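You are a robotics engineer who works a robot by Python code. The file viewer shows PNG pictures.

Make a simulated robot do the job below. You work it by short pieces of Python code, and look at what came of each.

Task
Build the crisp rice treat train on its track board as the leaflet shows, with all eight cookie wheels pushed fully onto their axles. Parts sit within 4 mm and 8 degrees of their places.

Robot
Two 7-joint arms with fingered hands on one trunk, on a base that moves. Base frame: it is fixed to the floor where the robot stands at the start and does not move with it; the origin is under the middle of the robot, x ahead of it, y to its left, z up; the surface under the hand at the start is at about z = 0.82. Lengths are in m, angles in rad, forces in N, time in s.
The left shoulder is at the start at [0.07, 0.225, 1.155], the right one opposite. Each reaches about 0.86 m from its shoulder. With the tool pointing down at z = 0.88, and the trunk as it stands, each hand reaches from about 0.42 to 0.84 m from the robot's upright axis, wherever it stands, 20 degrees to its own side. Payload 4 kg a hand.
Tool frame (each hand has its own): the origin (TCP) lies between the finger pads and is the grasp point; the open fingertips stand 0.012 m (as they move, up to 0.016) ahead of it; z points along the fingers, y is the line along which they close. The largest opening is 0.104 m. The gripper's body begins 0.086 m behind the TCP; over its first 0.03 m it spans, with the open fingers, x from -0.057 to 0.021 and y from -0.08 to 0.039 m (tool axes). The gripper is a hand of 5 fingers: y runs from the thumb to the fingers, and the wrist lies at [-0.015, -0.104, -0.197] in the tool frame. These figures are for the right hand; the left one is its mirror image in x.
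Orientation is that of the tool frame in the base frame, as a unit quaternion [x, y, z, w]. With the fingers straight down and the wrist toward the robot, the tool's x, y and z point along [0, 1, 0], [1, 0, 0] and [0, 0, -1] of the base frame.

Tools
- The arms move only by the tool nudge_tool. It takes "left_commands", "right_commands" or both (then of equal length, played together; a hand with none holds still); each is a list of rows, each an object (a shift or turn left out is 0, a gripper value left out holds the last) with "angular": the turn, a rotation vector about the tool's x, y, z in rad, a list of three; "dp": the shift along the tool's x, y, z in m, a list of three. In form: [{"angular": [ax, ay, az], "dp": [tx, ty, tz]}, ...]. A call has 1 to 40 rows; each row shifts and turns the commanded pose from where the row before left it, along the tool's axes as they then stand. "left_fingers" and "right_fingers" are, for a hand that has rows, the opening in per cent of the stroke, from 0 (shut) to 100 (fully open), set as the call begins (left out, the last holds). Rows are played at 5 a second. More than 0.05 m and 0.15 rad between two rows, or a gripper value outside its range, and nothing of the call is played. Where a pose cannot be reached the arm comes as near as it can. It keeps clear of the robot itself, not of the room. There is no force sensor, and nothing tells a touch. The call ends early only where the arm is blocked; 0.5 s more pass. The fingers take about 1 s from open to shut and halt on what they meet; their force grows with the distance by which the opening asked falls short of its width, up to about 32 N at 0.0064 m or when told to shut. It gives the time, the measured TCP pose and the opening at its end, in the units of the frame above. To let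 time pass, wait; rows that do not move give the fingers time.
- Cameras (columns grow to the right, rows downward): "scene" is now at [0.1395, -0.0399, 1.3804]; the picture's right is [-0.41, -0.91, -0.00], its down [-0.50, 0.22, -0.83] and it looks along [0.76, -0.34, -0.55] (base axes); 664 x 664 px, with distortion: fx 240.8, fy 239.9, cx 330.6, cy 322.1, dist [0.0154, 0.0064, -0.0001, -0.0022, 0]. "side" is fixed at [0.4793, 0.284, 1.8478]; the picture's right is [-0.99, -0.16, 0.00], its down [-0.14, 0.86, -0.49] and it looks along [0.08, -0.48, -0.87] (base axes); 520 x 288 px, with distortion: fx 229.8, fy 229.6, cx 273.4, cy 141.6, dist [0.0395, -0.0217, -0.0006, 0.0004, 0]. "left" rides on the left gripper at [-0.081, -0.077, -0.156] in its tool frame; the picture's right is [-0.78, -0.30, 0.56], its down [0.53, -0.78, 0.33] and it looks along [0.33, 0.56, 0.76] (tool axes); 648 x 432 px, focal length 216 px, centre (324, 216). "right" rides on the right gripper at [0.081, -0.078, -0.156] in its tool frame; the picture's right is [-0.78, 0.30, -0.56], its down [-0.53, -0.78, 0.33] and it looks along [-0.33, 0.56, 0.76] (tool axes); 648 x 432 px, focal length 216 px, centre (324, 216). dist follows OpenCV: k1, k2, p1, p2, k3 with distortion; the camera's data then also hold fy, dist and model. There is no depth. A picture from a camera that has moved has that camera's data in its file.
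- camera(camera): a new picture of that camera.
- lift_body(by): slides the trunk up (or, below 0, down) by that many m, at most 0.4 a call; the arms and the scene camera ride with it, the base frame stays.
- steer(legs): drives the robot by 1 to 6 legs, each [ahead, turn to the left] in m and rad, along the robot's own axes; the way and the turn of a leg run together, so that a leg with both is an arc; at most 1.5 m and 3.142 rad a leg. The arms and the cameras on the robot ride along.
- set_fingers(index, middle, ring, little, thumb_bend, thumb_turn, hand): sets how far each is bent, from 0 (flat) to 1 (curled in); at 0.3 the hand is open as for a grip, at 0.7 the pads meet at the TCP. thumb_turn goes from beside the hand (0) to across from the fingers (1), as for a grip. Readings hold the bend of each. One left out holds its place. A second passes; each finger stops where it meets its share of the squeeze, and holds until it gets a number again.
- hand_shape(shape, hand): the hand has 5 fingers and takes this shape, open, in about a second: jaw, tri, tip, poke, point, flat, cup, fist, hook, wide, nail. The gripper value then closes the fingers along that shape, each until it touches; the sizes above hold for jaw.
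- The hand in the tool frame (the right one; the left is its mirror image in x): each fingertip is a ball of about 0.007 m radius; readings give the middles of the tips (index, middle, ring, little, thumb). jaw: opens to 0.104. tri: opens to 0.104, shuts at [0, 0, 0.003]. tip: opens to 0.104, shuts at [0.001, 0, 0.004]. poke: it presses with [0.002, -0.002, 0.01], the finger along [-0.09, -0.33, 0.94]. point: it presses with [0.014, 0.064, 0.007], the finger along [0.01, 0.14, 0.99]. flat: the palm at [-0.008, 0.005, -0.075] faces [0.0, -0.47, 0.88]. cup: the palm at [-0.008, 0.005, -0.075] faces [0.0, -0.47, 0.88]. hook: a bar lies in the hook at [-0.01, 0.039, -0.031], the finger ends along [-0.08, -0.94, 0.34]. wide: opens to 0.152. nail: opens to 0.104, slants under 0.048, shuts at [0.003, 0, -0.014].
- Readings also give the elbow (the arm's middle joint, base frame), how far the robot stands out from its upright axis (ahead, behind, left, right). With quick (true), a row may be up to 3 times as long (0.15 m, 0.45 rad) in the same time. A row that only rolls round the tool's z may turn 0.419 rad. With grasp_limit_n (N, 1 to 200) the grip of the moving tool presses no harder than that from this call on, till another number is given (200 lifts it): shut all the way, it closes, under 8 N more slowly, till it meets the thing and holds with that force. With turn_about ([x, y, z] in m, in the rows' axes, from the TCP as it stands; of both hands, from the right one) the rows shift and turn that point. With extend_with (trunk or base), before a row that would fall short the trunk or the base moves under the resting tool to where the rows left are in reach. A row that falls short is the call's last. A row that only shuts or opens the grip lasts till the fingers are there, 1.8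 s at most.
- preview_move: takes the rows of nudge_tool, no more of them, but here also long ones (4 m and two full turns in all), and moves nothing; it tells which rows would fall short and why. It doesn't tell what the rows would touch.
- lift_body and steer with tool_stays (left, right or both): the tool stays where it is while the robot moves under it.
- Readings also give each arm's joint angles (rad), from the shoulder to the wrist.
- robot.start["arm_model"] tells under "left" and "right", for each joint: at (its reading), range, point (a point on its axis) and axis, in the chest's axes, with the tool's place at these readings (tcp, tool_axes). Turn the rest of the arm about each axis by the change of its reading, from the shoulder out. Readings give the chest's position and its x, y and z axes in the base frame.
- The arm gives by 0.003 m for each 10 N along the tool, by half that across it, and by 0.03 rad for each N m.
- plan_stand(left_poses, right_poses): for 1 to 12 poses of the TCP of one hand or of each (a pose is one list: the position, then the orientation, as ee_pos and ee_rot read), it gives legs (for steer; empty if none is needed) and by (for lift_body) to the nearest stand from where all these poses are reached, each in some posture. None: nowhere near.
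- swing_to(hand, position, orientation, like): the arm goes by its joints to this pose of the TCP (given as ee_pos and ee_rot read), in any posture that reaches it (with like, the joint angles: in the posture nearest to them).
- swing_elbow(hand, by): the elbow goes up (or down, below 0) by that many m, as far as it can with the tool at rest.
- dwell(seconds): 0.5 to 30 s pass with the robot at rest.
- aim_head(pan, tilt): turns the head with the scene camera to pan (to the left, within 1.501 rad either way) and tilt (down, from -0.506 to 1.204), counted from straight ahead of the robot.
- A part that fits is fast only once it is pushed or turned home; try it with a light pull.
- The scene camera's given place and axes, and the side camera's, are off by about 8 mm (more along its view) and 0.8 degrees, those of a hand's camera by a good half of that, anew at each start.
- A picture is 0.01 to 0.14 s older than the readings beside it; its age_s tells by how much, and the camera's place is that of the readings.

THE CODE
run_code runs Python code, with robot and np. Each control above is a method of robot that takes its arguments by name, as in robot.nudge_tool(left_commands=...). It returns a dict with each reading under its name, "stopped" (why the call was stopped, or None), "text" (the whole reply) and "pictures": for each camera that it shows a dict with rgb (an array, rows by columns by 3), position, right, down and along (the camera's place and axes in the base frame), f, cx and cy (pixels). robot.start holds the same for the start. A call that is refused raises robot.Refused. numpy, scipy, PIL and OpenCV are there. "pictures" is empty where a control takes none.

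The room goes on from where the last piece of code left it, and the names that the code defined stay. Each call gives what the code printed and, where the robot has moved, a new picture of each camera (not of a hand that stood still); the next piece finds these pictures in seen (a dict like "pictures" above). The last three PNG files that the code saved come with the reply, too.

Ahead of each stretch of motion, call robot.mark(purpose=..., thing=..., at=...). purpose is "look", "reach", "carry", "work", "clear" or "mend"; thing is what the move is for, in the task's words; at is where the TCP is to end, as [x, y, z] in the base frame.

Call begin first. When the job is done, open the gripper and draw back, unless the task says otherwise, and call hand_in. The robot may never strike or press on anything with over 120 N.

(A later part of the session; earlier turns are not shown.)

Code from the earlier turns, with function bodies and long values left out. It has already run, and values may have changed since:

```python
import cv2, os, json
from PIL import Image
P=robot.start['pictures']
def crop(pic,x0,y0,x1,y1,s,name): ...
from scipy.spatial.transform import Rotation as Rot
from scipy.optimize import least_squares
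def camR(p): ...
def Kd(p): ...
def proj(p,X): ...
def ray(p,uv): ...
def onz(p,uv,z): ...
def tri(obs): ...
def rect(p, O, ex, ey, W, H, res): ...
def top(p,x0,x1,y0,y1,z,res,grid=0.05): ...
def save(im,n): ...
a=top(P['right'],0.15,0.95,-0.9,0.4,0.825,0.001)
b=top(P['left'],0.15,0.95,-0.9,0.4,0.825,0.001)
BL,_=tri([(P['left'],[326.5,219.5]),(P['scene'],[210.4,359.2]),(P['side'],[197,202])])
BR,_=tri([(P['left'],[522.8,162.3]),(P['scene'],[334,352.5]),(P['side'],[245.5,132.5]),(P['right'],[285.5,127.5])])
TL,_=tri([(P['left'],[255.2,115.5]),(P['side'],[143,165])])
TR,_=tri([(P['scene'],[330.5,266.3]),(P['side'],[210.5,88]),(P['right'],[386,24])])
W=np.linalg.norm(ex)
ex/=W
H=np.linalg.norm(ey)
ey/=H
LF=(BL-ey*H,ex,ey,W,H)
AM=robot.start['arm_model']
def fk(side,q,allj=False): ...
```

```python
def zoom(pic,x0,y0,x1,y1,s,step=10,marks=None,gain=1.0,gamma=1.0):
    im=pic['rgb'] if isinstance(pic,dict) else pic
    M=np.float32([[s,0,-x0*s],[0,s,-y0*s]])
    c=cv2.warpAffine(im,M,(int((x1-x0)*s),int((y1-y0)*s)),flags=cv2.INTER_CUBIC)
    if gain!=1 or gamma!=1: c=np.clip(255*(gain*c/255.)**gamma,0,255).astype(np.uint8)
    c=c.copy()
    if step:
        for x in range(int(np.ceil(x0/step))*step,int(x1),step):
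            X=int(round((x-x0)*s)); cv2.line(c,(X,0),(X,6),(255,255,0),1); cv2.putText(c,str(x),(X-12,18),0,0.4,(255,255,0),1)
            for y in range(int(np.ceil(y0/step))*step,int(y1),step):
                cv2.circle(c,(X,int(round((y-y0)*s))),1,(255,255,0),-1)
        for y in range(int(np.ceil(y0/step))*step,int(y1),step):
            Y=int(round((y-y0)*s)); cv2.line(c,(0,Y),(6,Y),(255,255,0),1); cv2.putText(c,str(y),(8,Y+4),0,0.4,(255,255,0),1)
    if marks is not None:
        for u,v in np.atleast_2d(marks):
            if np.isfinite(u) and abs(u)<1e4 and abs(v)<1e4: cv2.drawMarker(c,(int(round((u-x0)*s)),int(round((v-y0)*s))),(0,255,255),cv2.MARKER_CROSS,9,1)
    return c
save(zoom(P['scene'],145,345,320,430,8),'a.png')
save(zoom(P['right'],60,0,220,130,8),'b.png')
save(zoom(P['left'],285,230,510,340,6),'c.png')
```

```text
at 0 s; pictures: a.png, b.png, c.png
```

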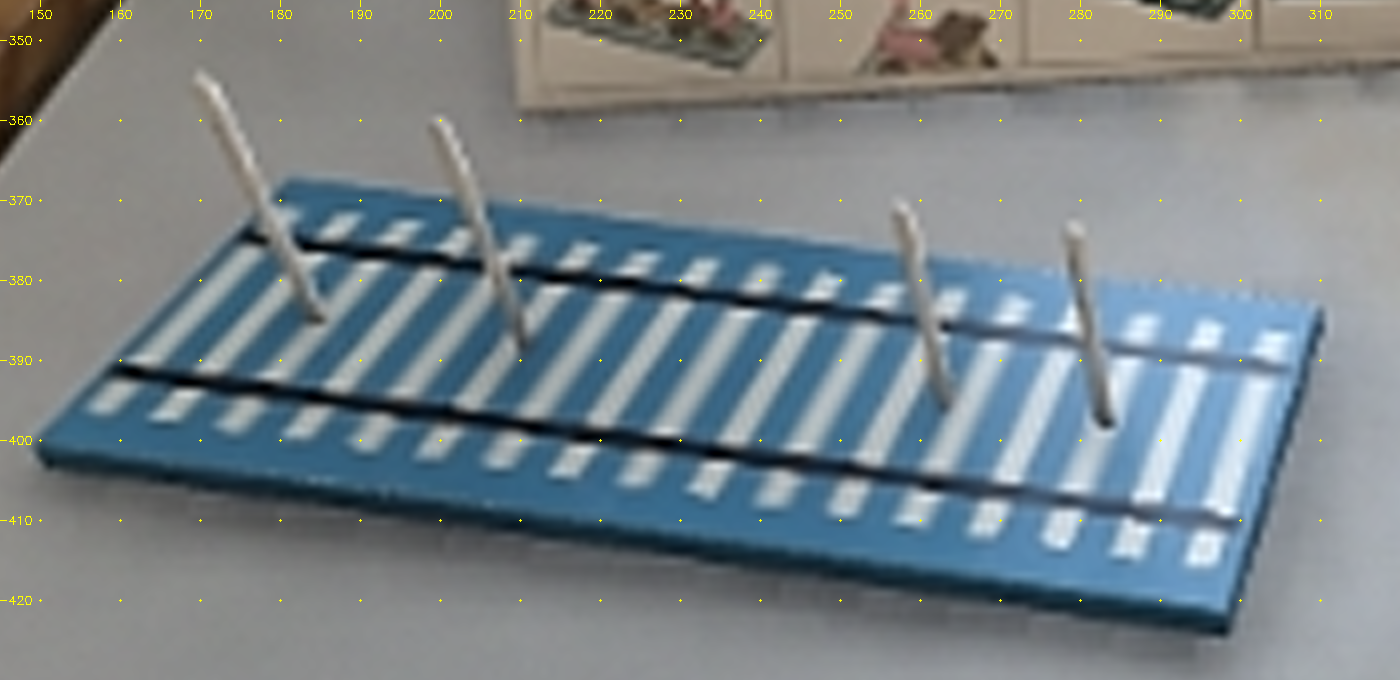

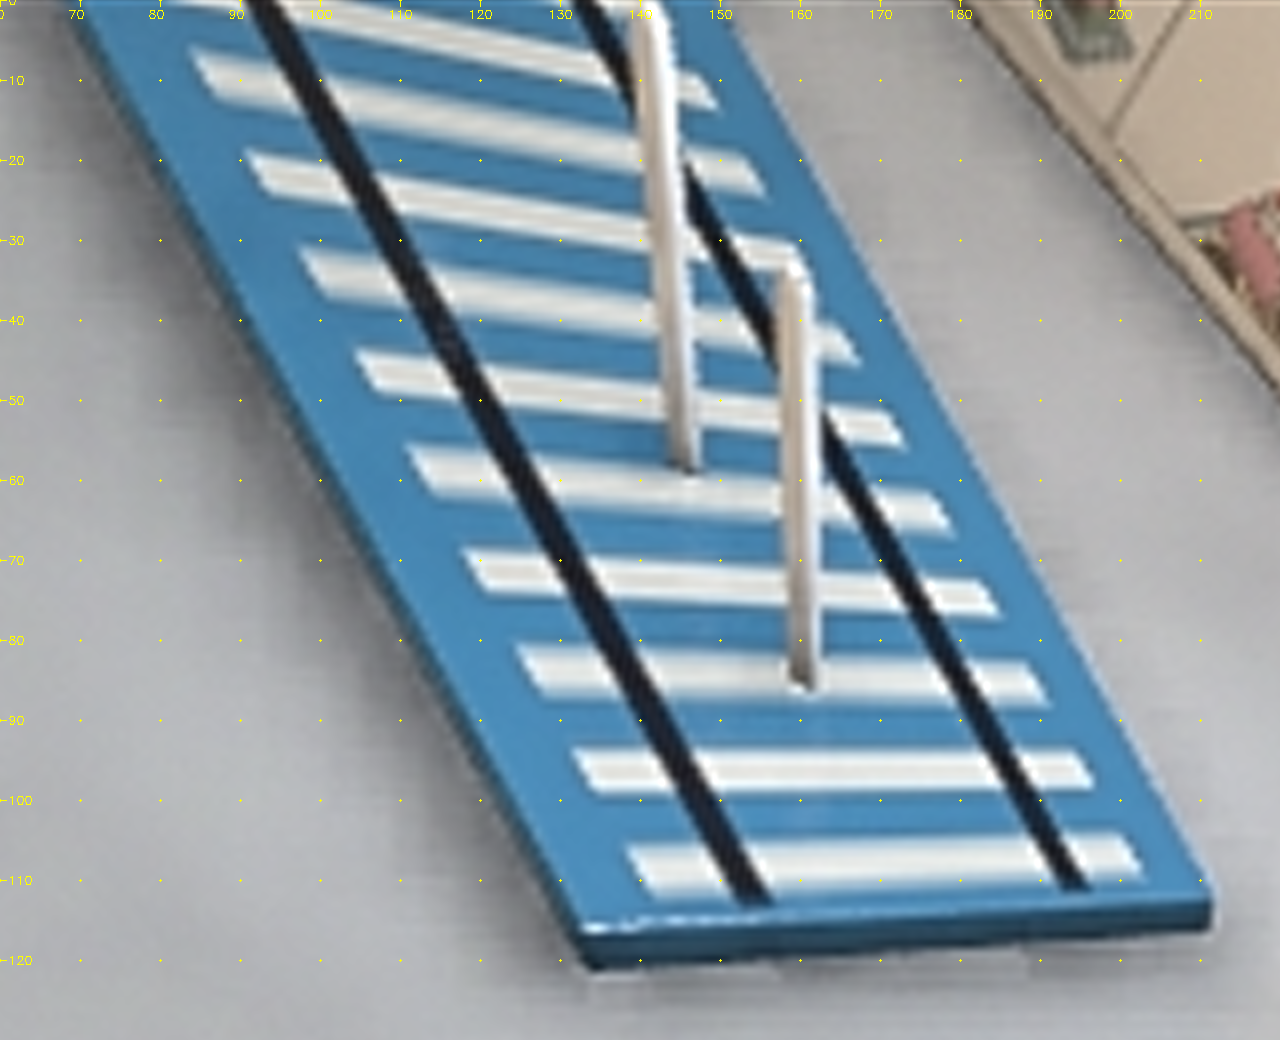

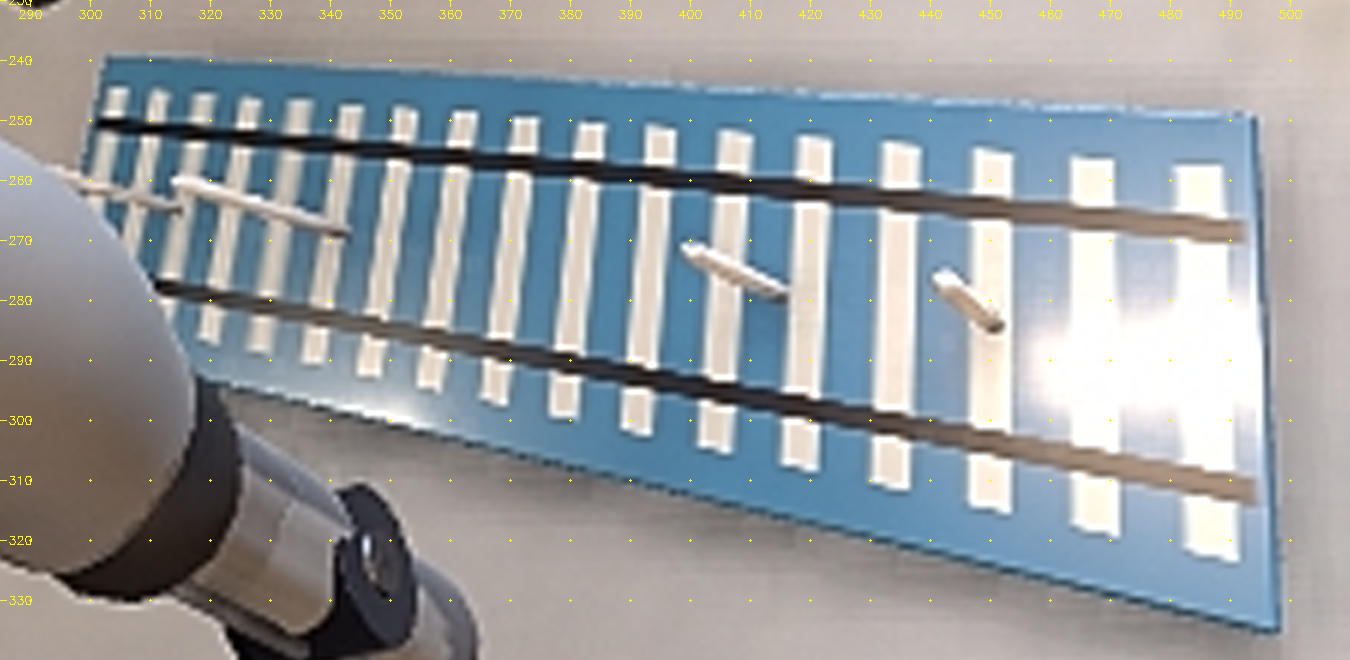

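```python
def adj(p,d):
    q=dict(p); R=camR(p)@Rot.from_rotvec(d[3:]).as_matrix()
    q['position']=p['position']+camR(p)@d[:3]; q['right'],q['down'],q['along']=R.T; return q
obs={'scene':{'FL':(180.8,367),'NL':(149.3,401),'NR':(298.8,421.5),'FR':(310.7,382.8),'NRb':(298.8,424.3),'b0':(184.8,384.7),'b1':(210.4,388.3),'b2':(263,395.5),'b3':(283.2,397.9),'t0':(169.9,354),'t1':(199.3,359.7),'t2':(257.4,370.2),'t3':(279.1,372.7),
 'lBL':(210.2,359),'lBR':(333.8,352.3),'lTR':(330.5,266.3),'cNL':(376,391.5),'cFL':(351.2,318),'cNR':(541.5,377)},
'right':{'NR':(132.3,116.3),'FR':(211.8,112.3),'NRb':(134,121.3),'b2':(145.6,58.5),'b3':(160.6,85.5),'t3':(159.2,32.2),'lBR':(285.2,127.5),'lTR':(386,24),'cNL':(260.7,197.8),'cFL':(348.5,131)},
'left':{'FL':(302.5,239.3),'FR':(494.4,249),'NR':(498.4,335.5),'b0':(314.6,264.4),'b1':(342.3,268.7),'b2':(415.8,279),'b3':(450.5,284),'t1':(313.6,260),'t2':(398.6,271.3),'t3':(441.2,275.6),'lBL':(326.3,219.3),'lBR':(522.6,162),'lTL':(255,115.3),'cFL':(541.5,54)},
'side':{'FL':(194.3,221.7),'NL':(214,243.5),'lBL':(197,202),'lBR':(245.3,132.3),'lTL':(142.7,164.5),'lTR':(210.3,87.7),'cFL':(223.7,103.7),'cNR':(321.3,67.3)}}
free=['lBL','lBR','lTL','lTR','cNL','cFL','cNR']
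f0=dict(lBL=BL,lBR=BR,lTL=TL,lTR=TR,cNL=[.51,-.35,.83],cFL=[.89,-.47,.83],cNR=[.36,-.85,.83])
cams=['scene','right','left','side']
def model(v):
    cx,cy,cz,yaw,L,W,T=v[:7]; s=v[7:11]; h=v[11:15]
    u=np.array([np.cos(yaw),np.sin(yaw),0]); n=np.array([np.sin(yaw),-np.cos(yaw),0]); c=np.array([cx,cy,cz]); z=np.array([0,0,1.])
    M={'FL':c+u*L/2+n*W/2,'NL':c+u*L/2-n*W/2,'NR':c-u*L/2-n*W/2,'FR':c-u*L/2+n*W/2}
    M['NRb']=M['NR']-z*T
    for i in range(4): M['b%d'%i]=c+u*s[i]; M['t%d'%i]=c+u*s[i]+z*h[i]
    for i,k in enumerate(free): M[k]=v[15+3*i:18+3*i]
    return M
def res(v):
    M=model(v); r=[]; o=15+3*len(free)
    for i,c in enumerate(cams):
        d=v[o+6*i:o+6*i+6]; p=adj(P[c],d)
        for k,uv in obs[c].items(): r+=list((proj(p,M[k])[0]-uv)/(0.35 if k not in free else 0.7))
        k=1 if c in('scene','side') else 0.55
        r+=list(d[:3]/(0.005*k))+list(d[3:]/(0.008*k))
    r+=[(M['cNL'][2]-M['cFL'][2])/1e-3,(M['cNL'][2]-M['cNR'][2])/1e-3,(M['lBL'][2]-M['lBR'][2])/1e-3,(M['lTL'][2]-M['lTR'][2])/1e-3]
    return np.array(r)
v0=np.r_[.67,.02,.83,.98,.42,.13,.01,.15,.07,-.075,-.135,.1,.1,.08,.08,np.concatenate([f0[k] for k in free]),np.zeros(24)]
S=least_squares(res,v0,x_scale=0.01)
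print(S.cost,S.x[:15]);M0=model(S.x)
for k in M0: print(k,M0[k])
print(S.x[-24:].reshape(4,6))
P0={c:adj(P[c],S.x[-24:].reshape(4,6)[i]) for i,c in enumerate(cams)}
save(zoom(P['scene'],345,300,465,400,11),'a.png')
save(zoom(P['scene'],450,325,570,435,10),'b.png')
save(zoom(P['right'],285,130,400,250,10),'c.png')
```

```text
29.400894301587204 [ 0.6655  0.0246  0.8405  0.9931  0.4105  0.1259  0.0115  0.1476  0.0681 -0.0881 -0.1445  0.1174  0.1087  0.0975  0.097 ]
FL [0.8303 0.1621 0.8405]
NL [0.7249 0.2309 0.8405]
NR [ 0.5007 -0.113   0.8405]
FR [ 0.6062 -0.1817  0.8405]
NRb [ 0.5007 -0.113   0.829 ]
b0 [0.7462 0.1483 0.8405]
t0 [0.7462 0.1483 0.9579]
b1 [0.7027 0.0816 0.8405]
t1 [0.7027 0.0816 0.9492]
b2 [ 0.6174 -0.0492  0.8405]
t2 [ 0.6174 -0.0492  0.938 ]
b3 [ 0.5866 -0.0965  0.8405]
t3 [ 0.5866 -0.0965  0.9375]
lBL [0.8493 0.081  0.8293]
lBR [ 0.7156 -0.3062  0.8293]
lTL [0.9879 0.0346 1.0856]
lTR [ 0.8569 -0.3561  1.0855]
cNL [ 0.507  -0.3459  0.8331]
cFL [ 0.8818 -0.4632  0.8333]
cNR [ 0.3563 -0.8358  0.833 ]
[[-0.0016  0.0008 -0.0006 -0.0061  0.0006 -0.0032]
 [ 0.0009 -0.0018 -0.0003  0.0014 -0.0024  0.0035]
 [ 0.0024  0.0003  0.      0.0052 -0.0076 -0.0014]
 [ 0.0012  0.0021 -0.002  -0.0043  0.0026  0.0001]]
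at 0 s; pictures: a.png, b.png, c.png
```

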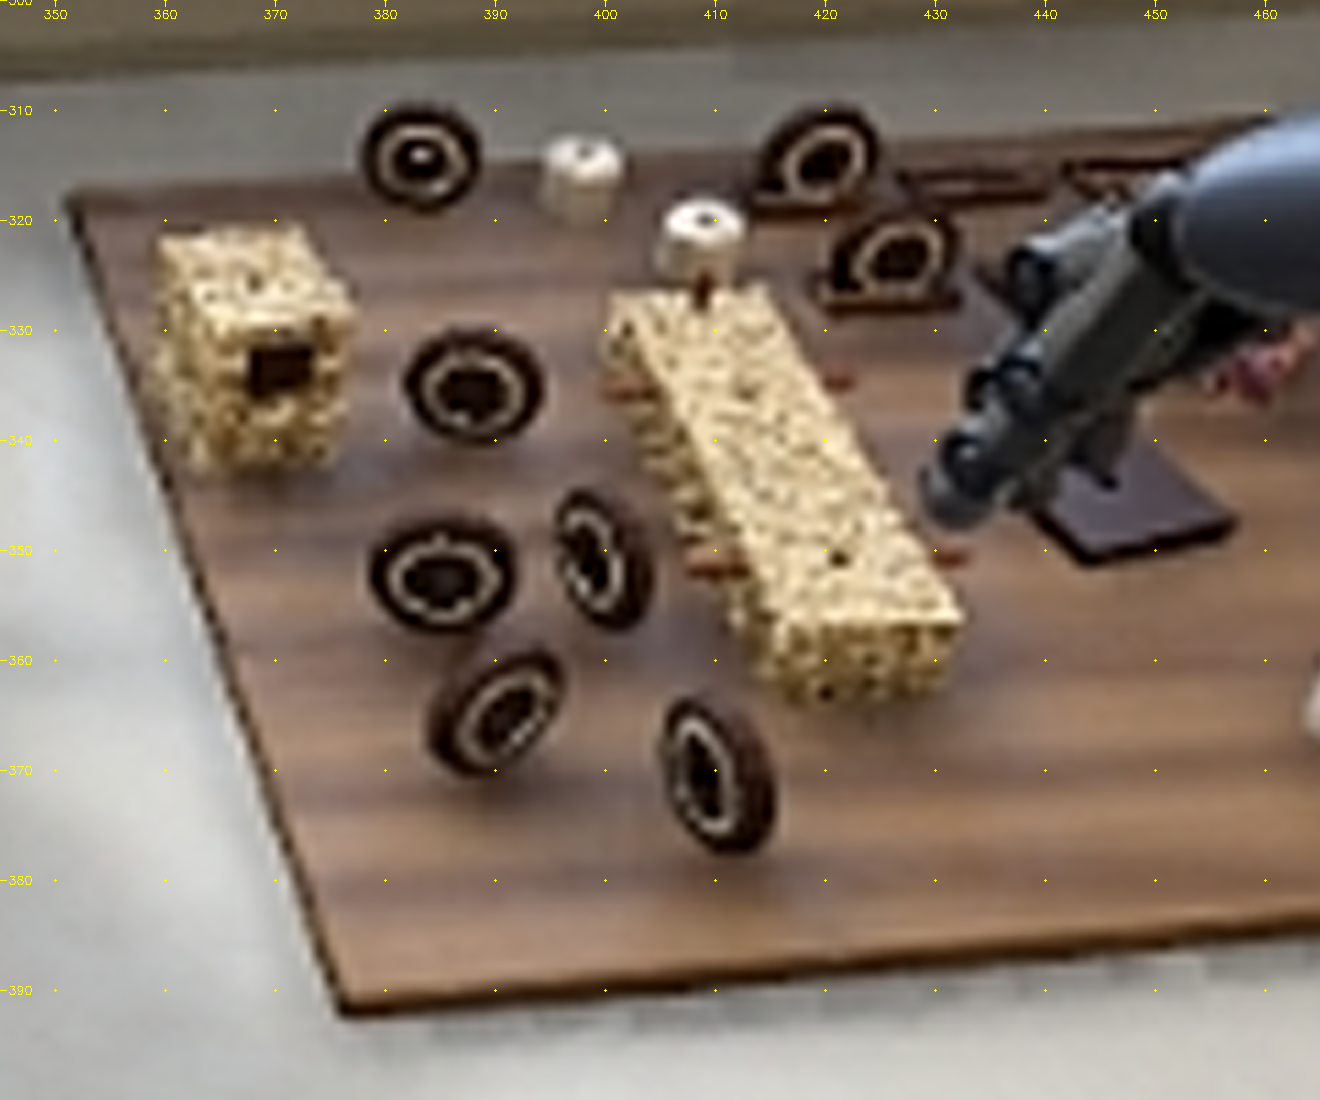

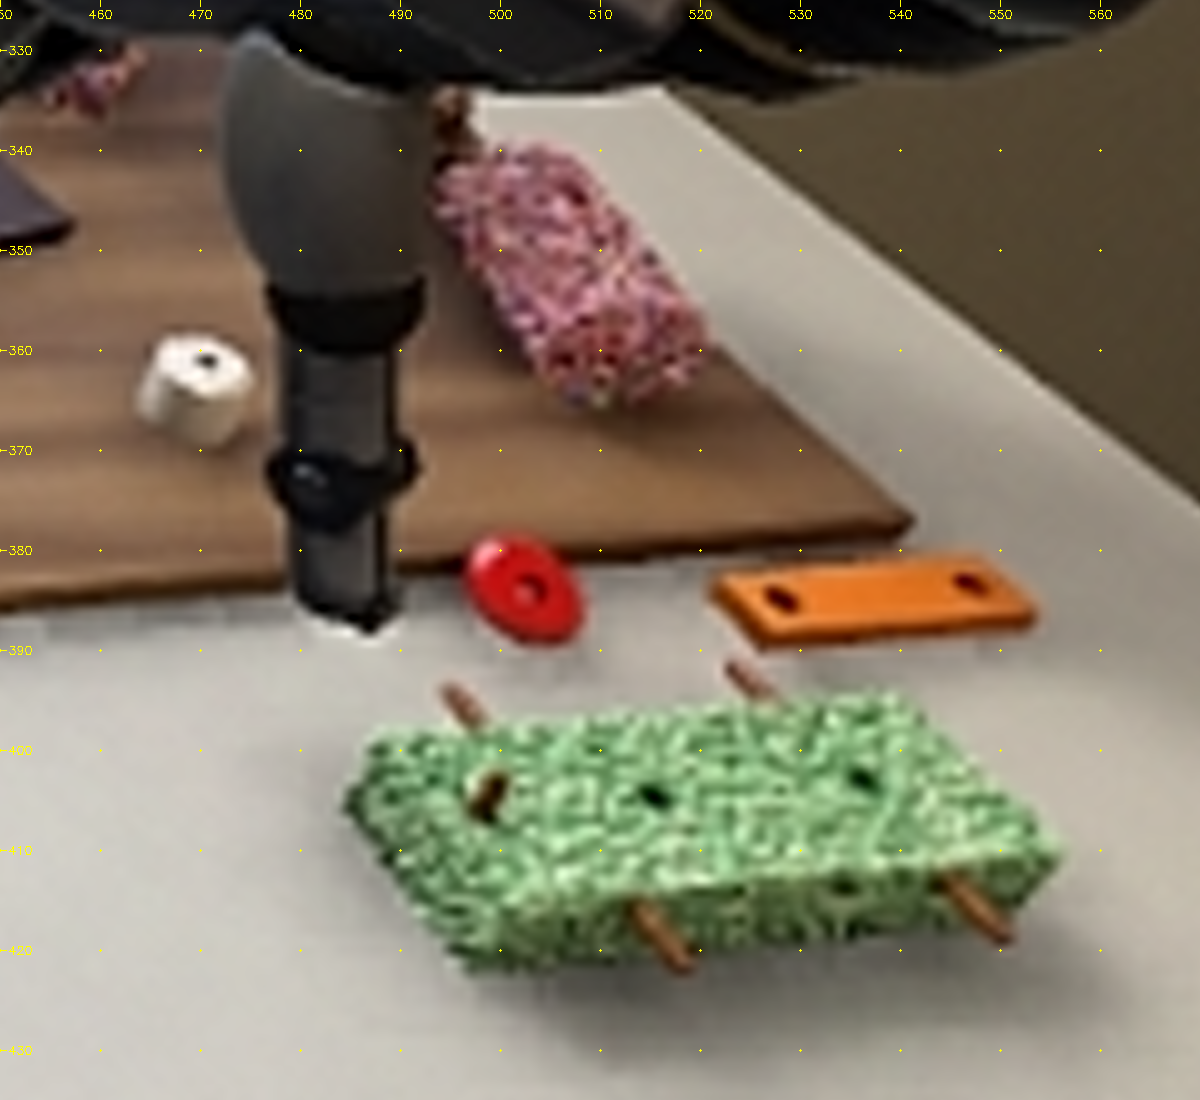

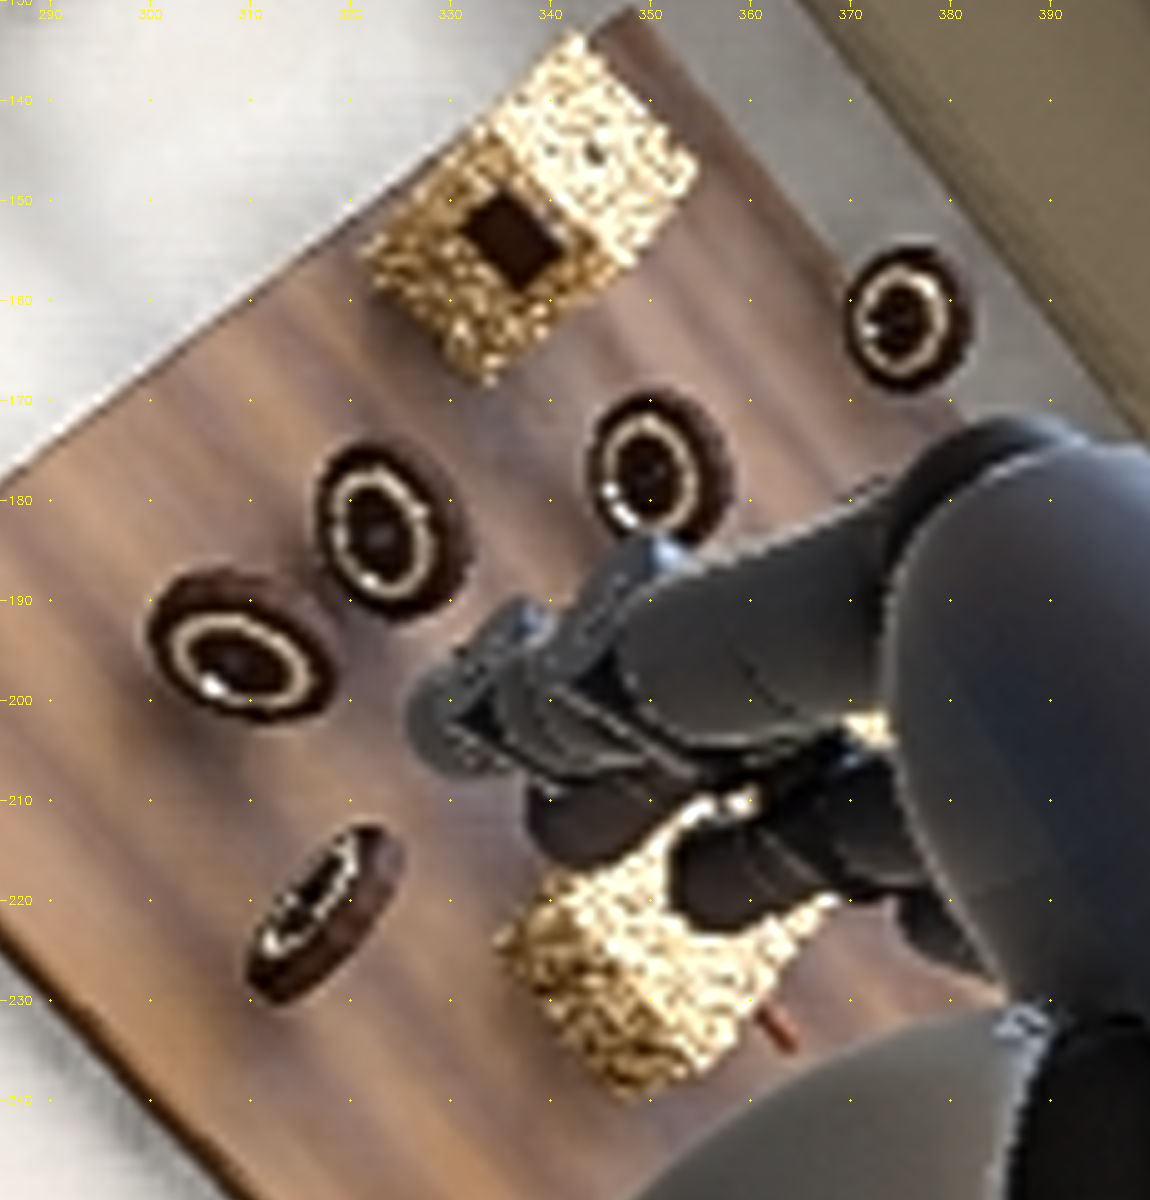

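```python
save(zoom(P['right'],310,310,425,410,11),'a.png')
save(zoom(P['side'],220,42,345,135,11),'b.png')
def T2(**k):
    X,e=tri([(P0[c],uv) for c,uv in k.items()]); return X,np.abs(np.array(e)).max()
print('w1',T2(scene=(409.8,370.6),right=(316.5,220.5),side=(288,109)))
print('w2',T2(scene=(390.5,365.3),right=(308.7,196),side=(269,110)) , T2(scene=(390.5,365.3),right=(308.7,196)))
print('w3',T2(scene=(385.2,352.5),right=(323,183.5),side=(269,110)))
print('w4',T2(scene=(399.2,351),side=(272.4,102.7)))
print('w5',T2(scene=(388,335.5),right=(350,177.5),side=(258,98.5)))
print('w6',T2(scene=(383,314.5),right=(375.3,162),side=(238,87)))
print('w7',T2(scene=(420,315),side=(253.5,71.5)))
print('w8',T2(scene=(426.8,323.5),side=(263,75)))
print('cabtop',T2(scene=(368.2,325.4),right=(344.5,145.3),side=(248,103.3)))
```

```text
w1 (array([ 0.5177, -0.4666,  0.8592]), np.float64(0.33))
w2 (array([ 0.6112, -0.463 ,  0.8066]), np.float64(7.69)) (array([ 0.5602, -0.4278,  0.8577]), np.float64(0.21))
w3 (array([ 0.6176, -0.4477,  0.8561]), np.float64(0.17))
w4 (array([ 0.6081, -0.4994,  0.8536]), np.float64(0.32))
w5 (array([ 0.6894, -0.5096,  0.8596]), np.float64(0.46))
w6 (array([ 0.8175, -0.5749,  0.8586]), np.float64(0.26))
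w7 (array([ 0.7562, -0.7133,  0.8555]), np.float64(0.23))
w8 (array([ 0.6953, -0.6935,  0.8565]), np.float64(0.21))
cabtop (array([ 0.7281, -0.4455,  0.8952]), np.float64(0.29))
at 0 s; pictures: a.png, b.png
```

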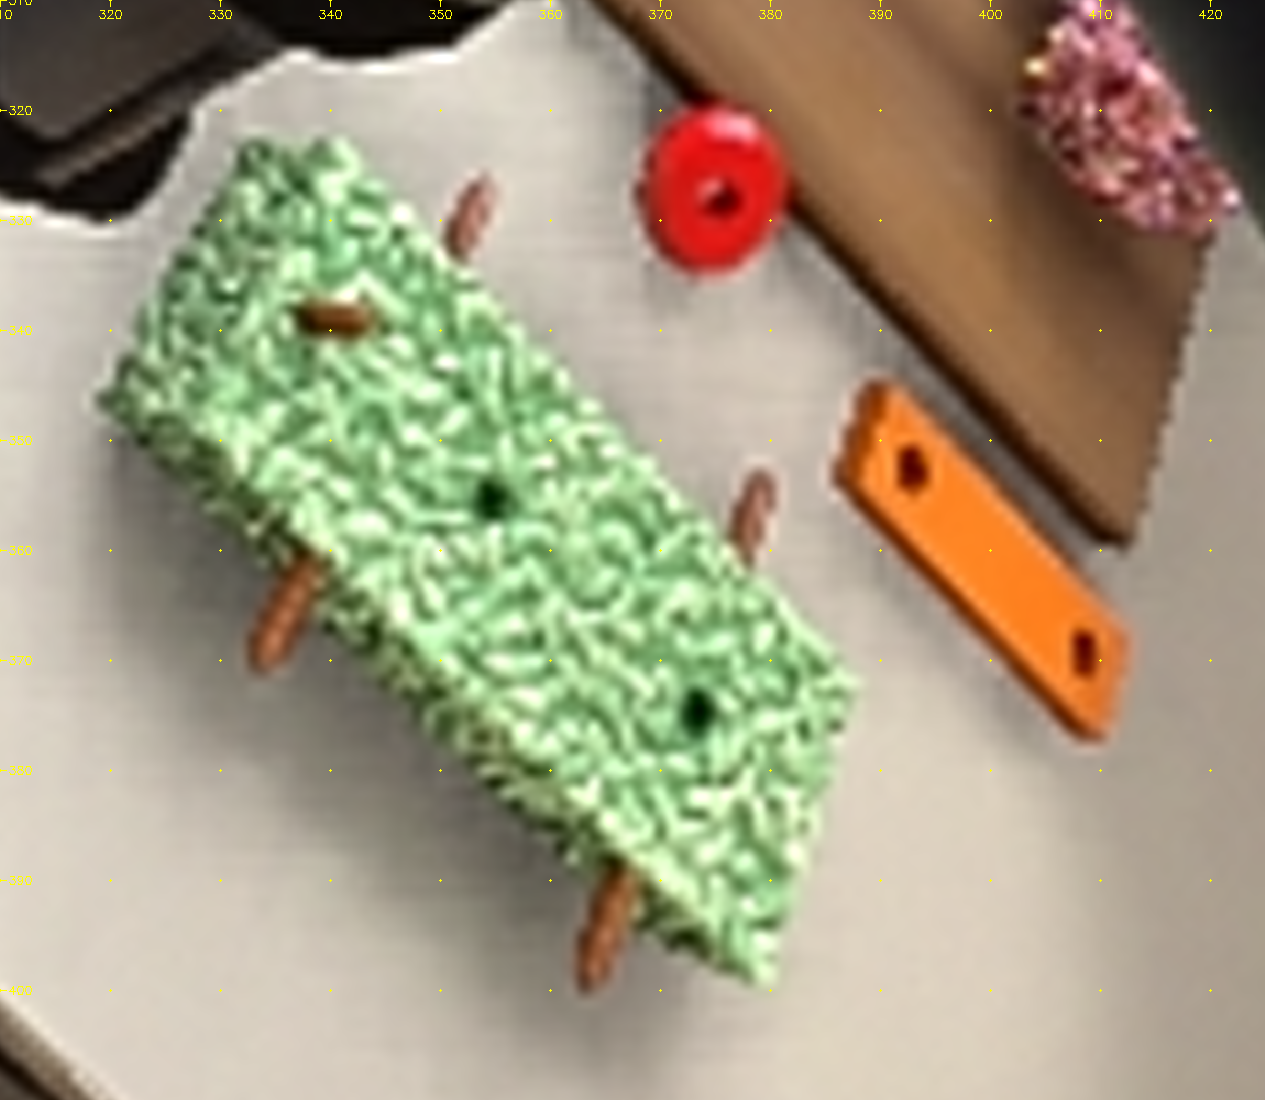

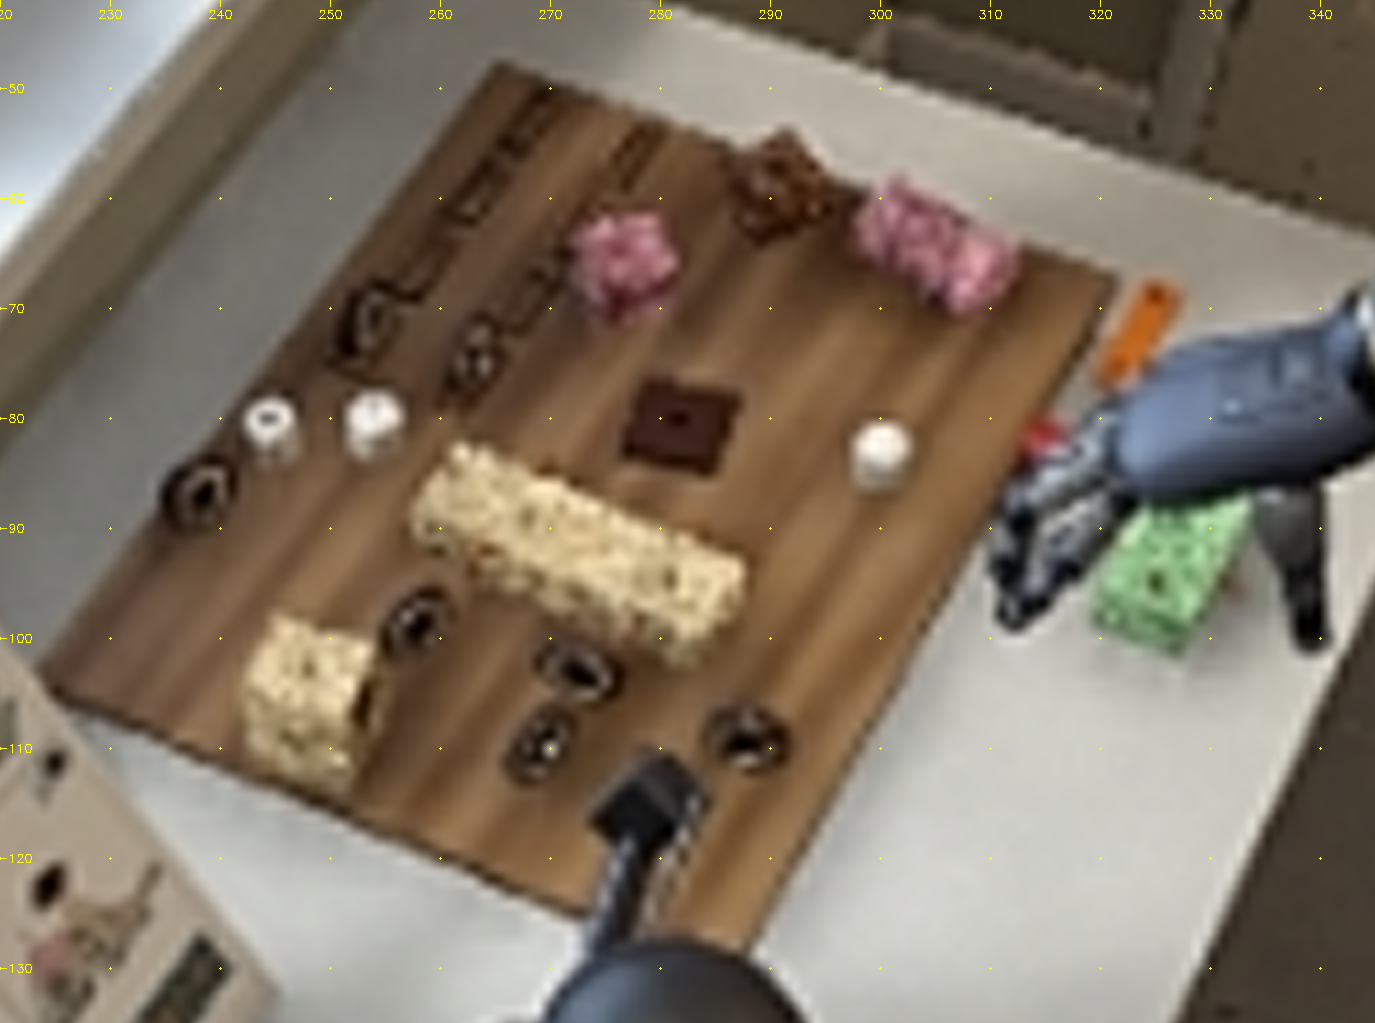

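```python
G={}
G['h1']=T2(scene=(515.4,404.4),right=(354.6,355.3));G['h2']=T2(scene=(536.2,402.8),right=(373.4,374.6))
G['pegb']=T2(scene=(497.9,406.3),right=(337.7,338.6));G['pegt']=T2(scene=(500.2,402.2),right=(344.3,339.6))
G['a1n']=T2(scene=(518.8,422.2),right=(333.6,371));G['a2n']=T2(scene=(551,419),right=(363.6,400))
G['a1f']=T2(scene=(494.7,393.3),right=(354.4,326));G['a2f']=T2(scene=(523,391),right=(379.5,353))
G['c_nr']=T2(scene=(556,410.3),right=(380.3,399.5));G['c_fr']=T2(scene=(540,394.5),right=(388,372.3));G['c_nlb']=T2(scene=(496.5,421.8),right=(318.8,346.3))
G['cp1']=T2(scene=(528.2,384.8),right=(392.8,352.5));G['cp2']=T2(scene=(547,383.3),right=(408.5,369.2))
G['red']=T2(scene=(503.2,383.8),right=(375.6,327.7))
G['eh1']=T2(scene=(421.3,350.5),side=(281,94.6));G['eh2']=T2(scene=(412.5,335.5),side=(268.4,89))
G['m1']=T2(scene=(398,313.7),side=(244.3,80));G['m2']=T2(scene=(409,320),side=(254,79.3));G['m3']=T2(scene=(470.7,361),side=(300.3,82.3))
G['boil']=T2(scene=(507.5,344.5),side=(302,61.5))
for k,v in G.items():print(k,v)
zt=0.864
print('eng',onz(P0['scene'],[(400.5,326.7),(414.5,326),(432.5,356),(415,356.7),(408.8,327.5),(421.3,350.5),(412.5,335.5)],zt))
print('axles',onz(P0['scene'],[(400,335.7),(422.7,334.7),(407.3,351.5),(433,350.5)],0.855))
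print('roof',onz(P0['side'],[(281.7,80),(279,76),(287.3,78),(285,85.3),(276.3,83.5)],0.838))
print('cubes',onz(P0['side'],[(277.3,64.7),(291,57.7)],0.868))
print('table',onz(P0['scene'],[(27,515),(655,440),(172,317),(474,301)],0.828))
```

```text
h1 (array([ 0.315 , -0.6427,  0.8525]), np.float64(0.11))
h2 (array([ 0.2978, -0.6992,  0.8508]), np.float64(0.03))
pegb (array([ 0.3289, -0.5957,  0.8524]), np.float64(0.24))
pegt (array([ 0.331 , -0.6025,  0.8627]), np.float64(0.14))
a1n (array([ 0.2803, -0.6093,  0.8437]), np.float64(0.26))
a2n (array([ 0.2553, -0.6891,  0.8452]), np.float64(0.23))
a1f (array([ 0.3633, -0.6331,  0.8468]), np.float64(0.34))
a2f (array([ 0.3378, -0.7118,  0.8471]), np.float64(0.18))
c_nr (array([ 0.265 , -0.7287,  0.8463]), np.float64(0.75))
c_fr (array([ 0.3117, -0.7416,  0.8477]), np.float64(0.08))
c_nlb (array([ 0.3079, -0.5772,  0.8258]), np.float64(0.03))
cp1 (array([ 0.3534, -0.7714,  0.8293]), np.float64(0.21))
cp2 (array([ 0.3359, -0.8296,  0.8282]), np.float64(0.08))
red (array([ 0.3844, -0.7071,  0.8302]), np.float64(0.26))
eh1 (array([ 0.5687, -0.5535,  0.8671]), np.float64(0.01))
eh2 (array([ 0.6437, -0.5799,  0.869 ]), np.float64(0.1))
m1 (array([ 0.7932, -0.6309,  0.862 ]), np.float64(0.02))
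m2 (array([ 0.7397, -0.6452,  0.8604]), np.float64(0.25))
m3 (array([ 0.4733, -0.6671,  0.8601]), np.float64(0.01))
boil (array([ 0.4792, -0.8365,  0.8646]), np.float64(1.3))
eng [[ 0.7106 -0.5798  0.864 ]
 [ 0.6932 -0.6311  0.864 ]
 [ 0.5358 -0.5706  0.864 ]
 [ 0.5555 -0.5173  0.864 ]
 [ 0.6939 -0.605   0.864 ]
 [ 0.5713 -0.5566  0.864 ]
 [ 0.6484 -0.5846  0.864 ]]
axles [[ 0.6745 -0.5518  0.855 ]
 [ 0.6463 -0.6314  0.855 ]
 [ 0.5934 -0.5195  0.855 ]
 [ 0.5632 -0.6014  0.855 ]]
roof [[ 0.5833 -0.6889  0.838 ]
 [ 0.6038 -0.718   0.838 ]
 [ 0.5528 -0.71    0.838 ]
 [ 0.5585 -0.6512  0.838 ]
 [ 0.6106 -0.6568  0.838 ]]
cubes [[ 0.6236 -0.7768  0.868 ]
 [ 0.5502 -0.849   0.868 ]]
table [[ 0.5351  0.3862  0.828 ]
 [ 0.1376 -0.8664  0.828 ]
 [ 1.1955  0.2198  0.828 ]
 [ 0.7856 -1.0713  0.828 ]]
at 0 s; pictures: none, as the robot has not moved
```

```python
D=np.pi/180
def Rtool(psi,lean=0,pitch=0):
    # z down, tool y at heading psi (deg); lean: hand leans toward its +x (index side); pitch: hand leans toward -y (thumb/wrist side)
    y=np.array([np.cos(psi*D),np.sin(psi*D),0]); z=np.array([0,0,-1.]); x=np.cross(y,z)
    R=np.stack([x,y,z],1)
    return R@Rot.from_rotvec([0,-lean*D,0]).as_matrix()@Rot.from_rotvec([-pitch*D,0,0]).as_matrix()
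print(Rtool(0)); print(Rtool(0,30)@[0,0,-1], Rtool(0,0,30)@[0,0,-1])
WR=np.array([-0.015,-0.104,-0.197])
poses={'green':([.31,-.66,.845],Rtool(-17)),'greenP':([.605,-.068,.96],Rtool(-33)),
'eng':([.675,-.595,.85],Rtool(71)),'engP':([.686,.056,.98],Rtool(-33)),'engP2':([.686,.056,.855],Rtool(-33)),
'w1':([.518,-.467,.855],Rtool(-10)),'w3':([.618,-.448,.855],Rtool(70)),'w5':([.689,-.51,.855],Rtool(55,30)),'w6':([.8175,-.575,.855],Rtool(65,30)),
'w7':([.756,-.713,.855],Rtool(73,30)),'w8':([.695,-.6935,.855],Rtool(73,30)),
'farP':([.743+.045,.144-.03,.86],Rtool(57)),'nearP':([.743-.045,.144+.03,.86],Rtool(57,30)),'nearP4':([.587-.045,-.096+.03,.86],Rtool(57,30)),
'coup':([.345,-.80,.83],Rtool(-17)),'boil':([.46,-.82,.85],Rtool(-107)),'boilP':([.735,.13,.99],Rtool(-33)),'boilP2':([.735,.13,.885],Rtool(-33)),
'cab':([.728,-.4455,.88],Rtool(-10)),'pink':([.624,-.777,.855],Rtool(-45)),'brown':([.55,-.849,.855],Rtool(-45)),'roof':([.583,-.689,.838],Rtool(-8)),
'm1':([.793,-.631,.85],Rtool(-35)),'mP':([.746,.148,.98],Rtool(20)),'red':([.384,-.707,.83],Rtool(-45))}
Wp=np.array([p+R@WR for p,R in poses.values()])
best=[]
a_=np.array([np.cos(-17.5*D),np.sin(-17.5*D)]);b_=np.array([-a_[1],a_[0]])
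print('edge a',np.array([0.5351,0.3862])@a_)
for k,w in zip(poses,Wp): print(k,w)
from scipy.optimize import minimize
f=lambda s:np.linalg.norm(Wp-np.r_[s,1.155],axis=1).max()
r=minimize(f,[.2,-.3],method='Nelder-Mead');print(r.x,r.fun,r.x@a_)
for a in [0.15,0.18,0.21,0.25,0.3]:
    bs=np.linspace(-.5,0,101); fs=[f(a*a_+b*b_) for b in bs]; i=np.argmin(fs); print(a,bs[i],fs[i],a*a_+bs[i]*b_)
```

```text
[[ 0.  1.  0.]
 [ 1.  0.  0.]
 [ 0.  0. -1.]]
[0.    0.5   0.866] [-0.5    0.     0.866]
edge a 0.394201360576826
green [ 0.2062 -0.6439  1.042 ]
greenP [ 0.5096 -0.0239  1.157 ]
eng [ 0.6553 -0.6982  1.047 ]
engP [0.5906 0.1001 1.177 ]
engP2 [0.5906 0.1001 1.052 ]
w1 [ 0.413  -0.4637  1.052 ]
w3 [ 0.5965 -0.5509  1.052 ]
w5 [ 0.5593 -0.5461  1.0331]
w6 [ 0.696  -0.6331  1.0331]
w7 [ 0.6438 -0.7875  1.0331]
w8 [ 0.5828 -0.768   1.0331]
farP [0.7439 0.0186 1.057 ]
nearP [0.5696 0.1334 1.0381]
nearP4 [ 0.4136 -0.1066  1.0381]
coup [ 0.2412 -0.7839  1.027 ]
boil [ 0.4761 -0.7162  1.047 ]
boilP [0.6396 0.1741 1.187 ]
boilP2 [0.6396 0.1741 1.082 ]
cab [ 0.623  -0.4422  1.077 ]
pink [ 0.5399 -0.7141  1.052 ]
brown [ 0.4659 -0.7861  1.052 ]
roof [ 0.4779 -0.6894  1.035 ]
m1 [ 0.6992 -0.5836  1.047 ]
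mP [0.6534 0.0983 1.177 ]
red [ 0.2999 -0.6441  1.027 ]
[ 0.4447 -0.3125] 0.5292129207785795 0.5181383505342377
0.15 -0.275 0.7653453769660751 [ 0.0604 -0.3074]
0.18 -0.27 0.7399011877912212 [ 0.0905 -0.3116]
0.21 -0.26 0.7169052083701144 [ 0.1221 -0.3111]
0.25 -0.25 0.6858105415866926 [ 0.1633 -0.3136]
0.3 -0.235 0.6509780957494509 [ 0.2154 -0.3143]
at 0 s; pictures: none, as the robot has not moved
```

```python
save(zoom(P['scene'],20,420,660,664,2.2,step=20,gamma=0.55),'a.png')
save(zoom(P['right'],0,100,340,432,3.5,step=20,gamma=0.55),'b.png')
save(zoom(P['side'],240,90,520,288,4.5,step=20,gamma=0.6),'c.png')
```

```text
at 0 s; pictures: a.png, b.png, c.png
```

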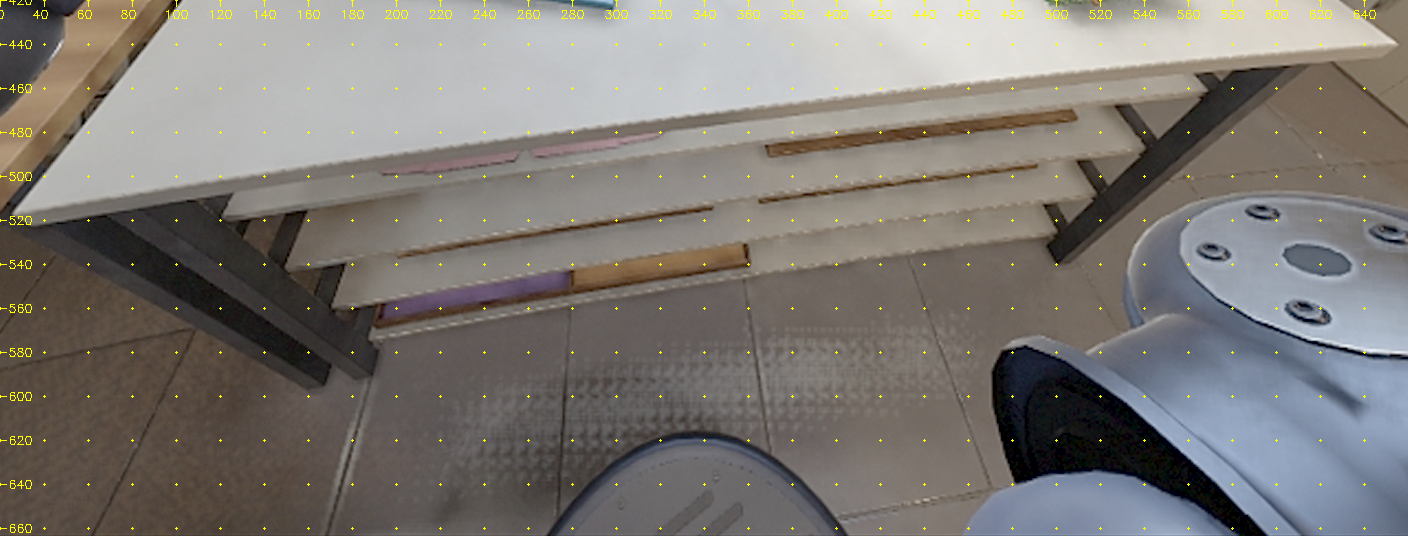

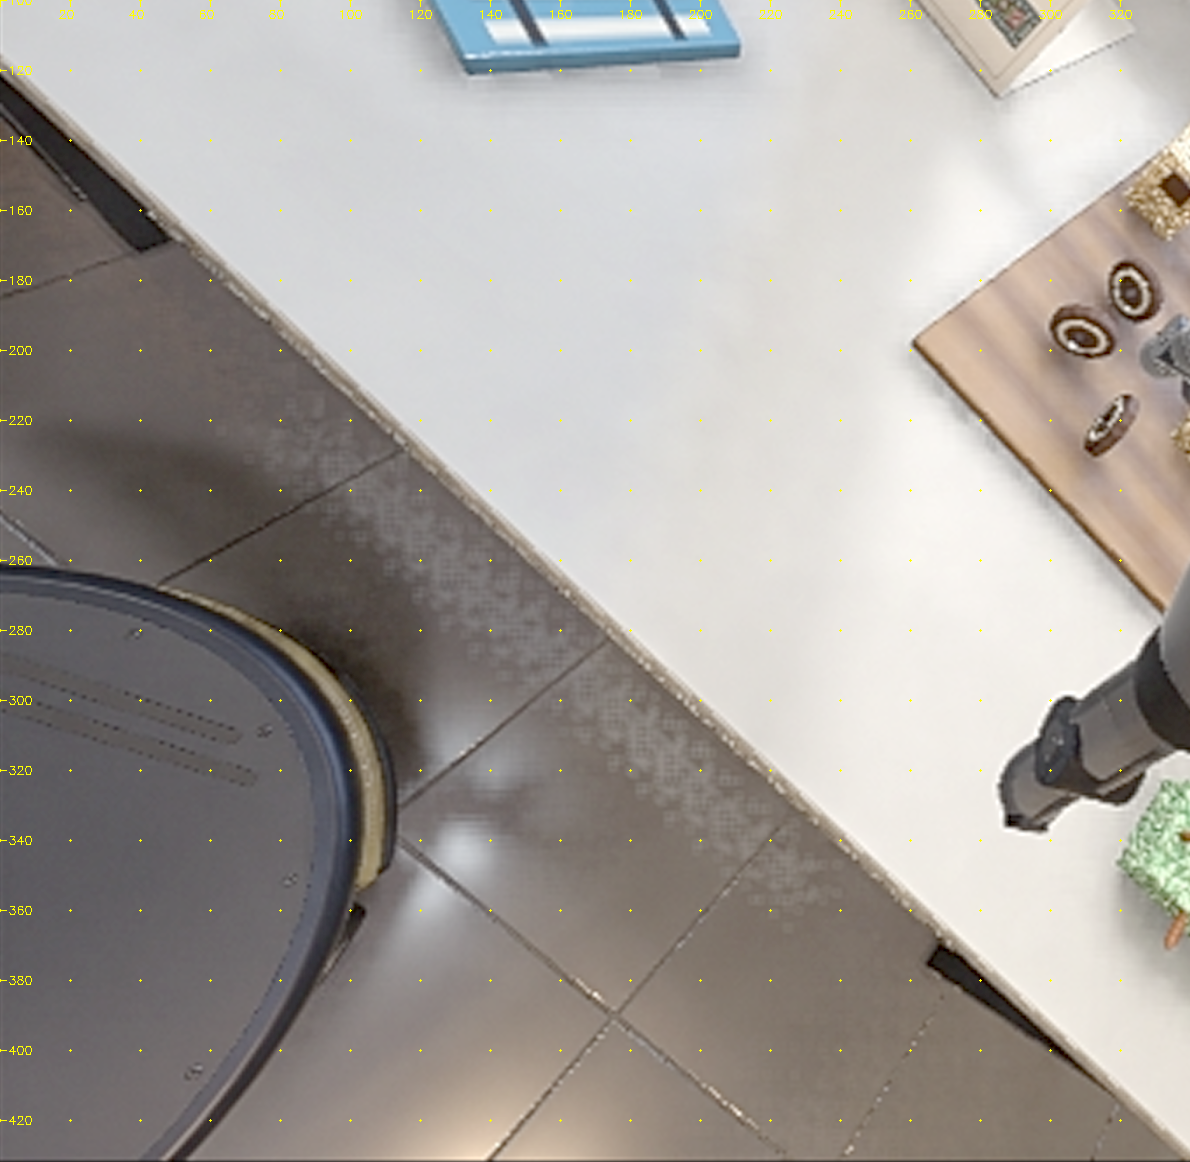

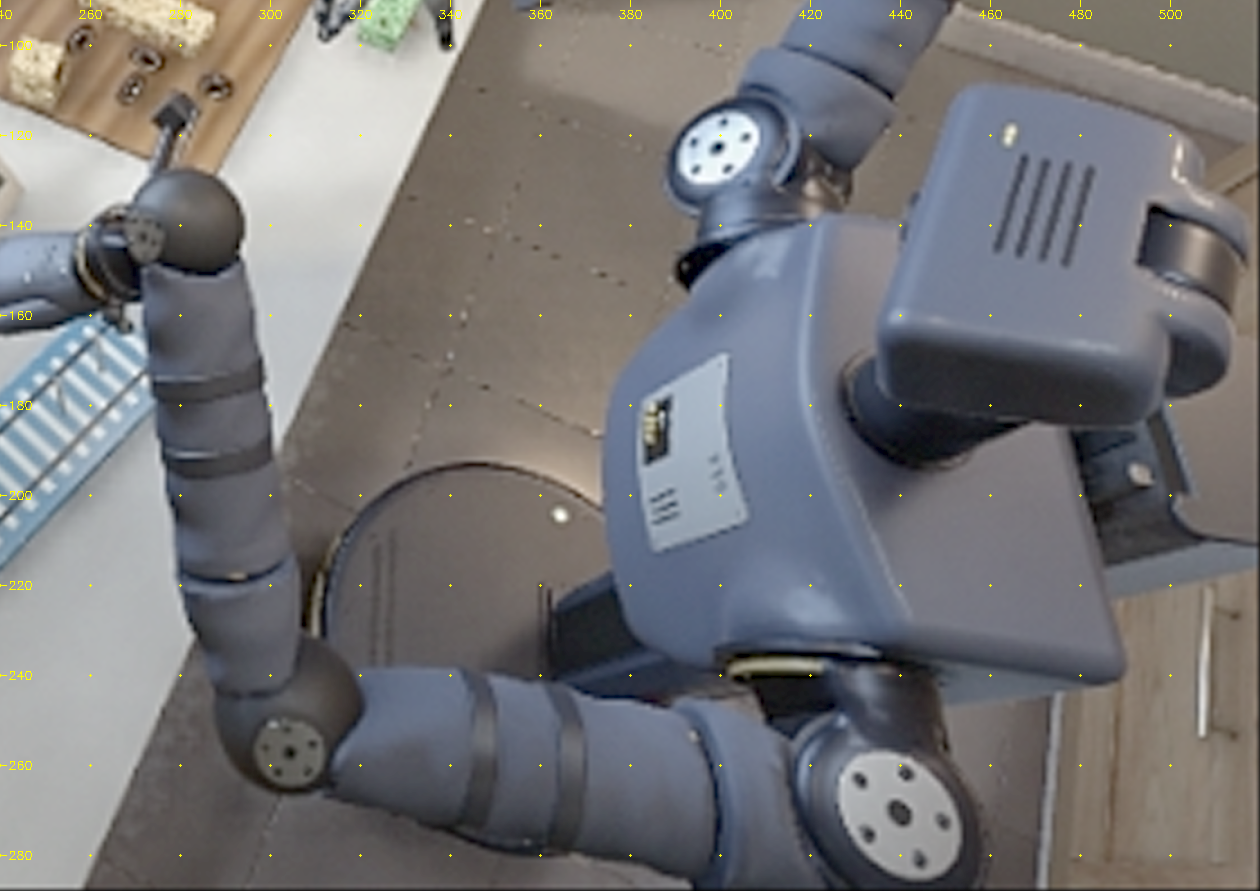

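```python
ab=lambda X:np.stack([np.atleast_2d(X)[:,:2]@a_,np.atleast_2d(X)[:,:2]@b_],1)
print('feet',ab(onz(P0['scene'],[(168.5,595),(159,596.5),(189.5,590),(184,592),(502,539.5),(497,531)],0.0)))
print('feet R',ab(onz(P0['right'],[(40,172),(265,375)],0.0)))
# shelf corners: both ends must share a, z ; width known from the posts
for L_,R_ in [((122,520),(568,463)),((150,543),(540,489)),((171,560),(519,509)),((189,575),(502,527))]:
    for z in np.arange(0.0,0.8,0.005):
        q=ab(onz(P0['scene'],[L_,R_],z))
        if q[0,1]<0.385: print(z,q.ravel());break
for z in [0.05,0.1,0.15]: print(z,ab(onz(P0['scene'],[(189,575),(502,527)],z)).ravel())
```

```text
feet [[ 0.4222  0.5791]
 [ 0.4234  0.612 ]
 [ 0.4239  0.507 ]
 [ 0.4217  0.5254]
 [ 0.4234 -0.7804]
 [ 0.4514 -0.7789]]
feet R [[ 0.4184  0.5136]
 [ 0.4231 -0.7685]]
0.79 [ 0.3755  0.3836  0.3747 -0.5782]
0.655 [ 0.3756  0.3836  0.3747 -0.5782]
0.52 [ 0.3772  0.3845  0.376  -0.5824]
0.375 [ 0.3774  0.3836  0.3758 -0.589 ]
0.05 [ 0.4528  0.5059  0.4506 -0.7812]
0.1 [ 0.4412  0.4871  0.4391 -0.7517]
0.15 [ 0.4296  0.4683  0.4276 -0.7221]
at 0 s; pictures: none, as the robot has not moved
```

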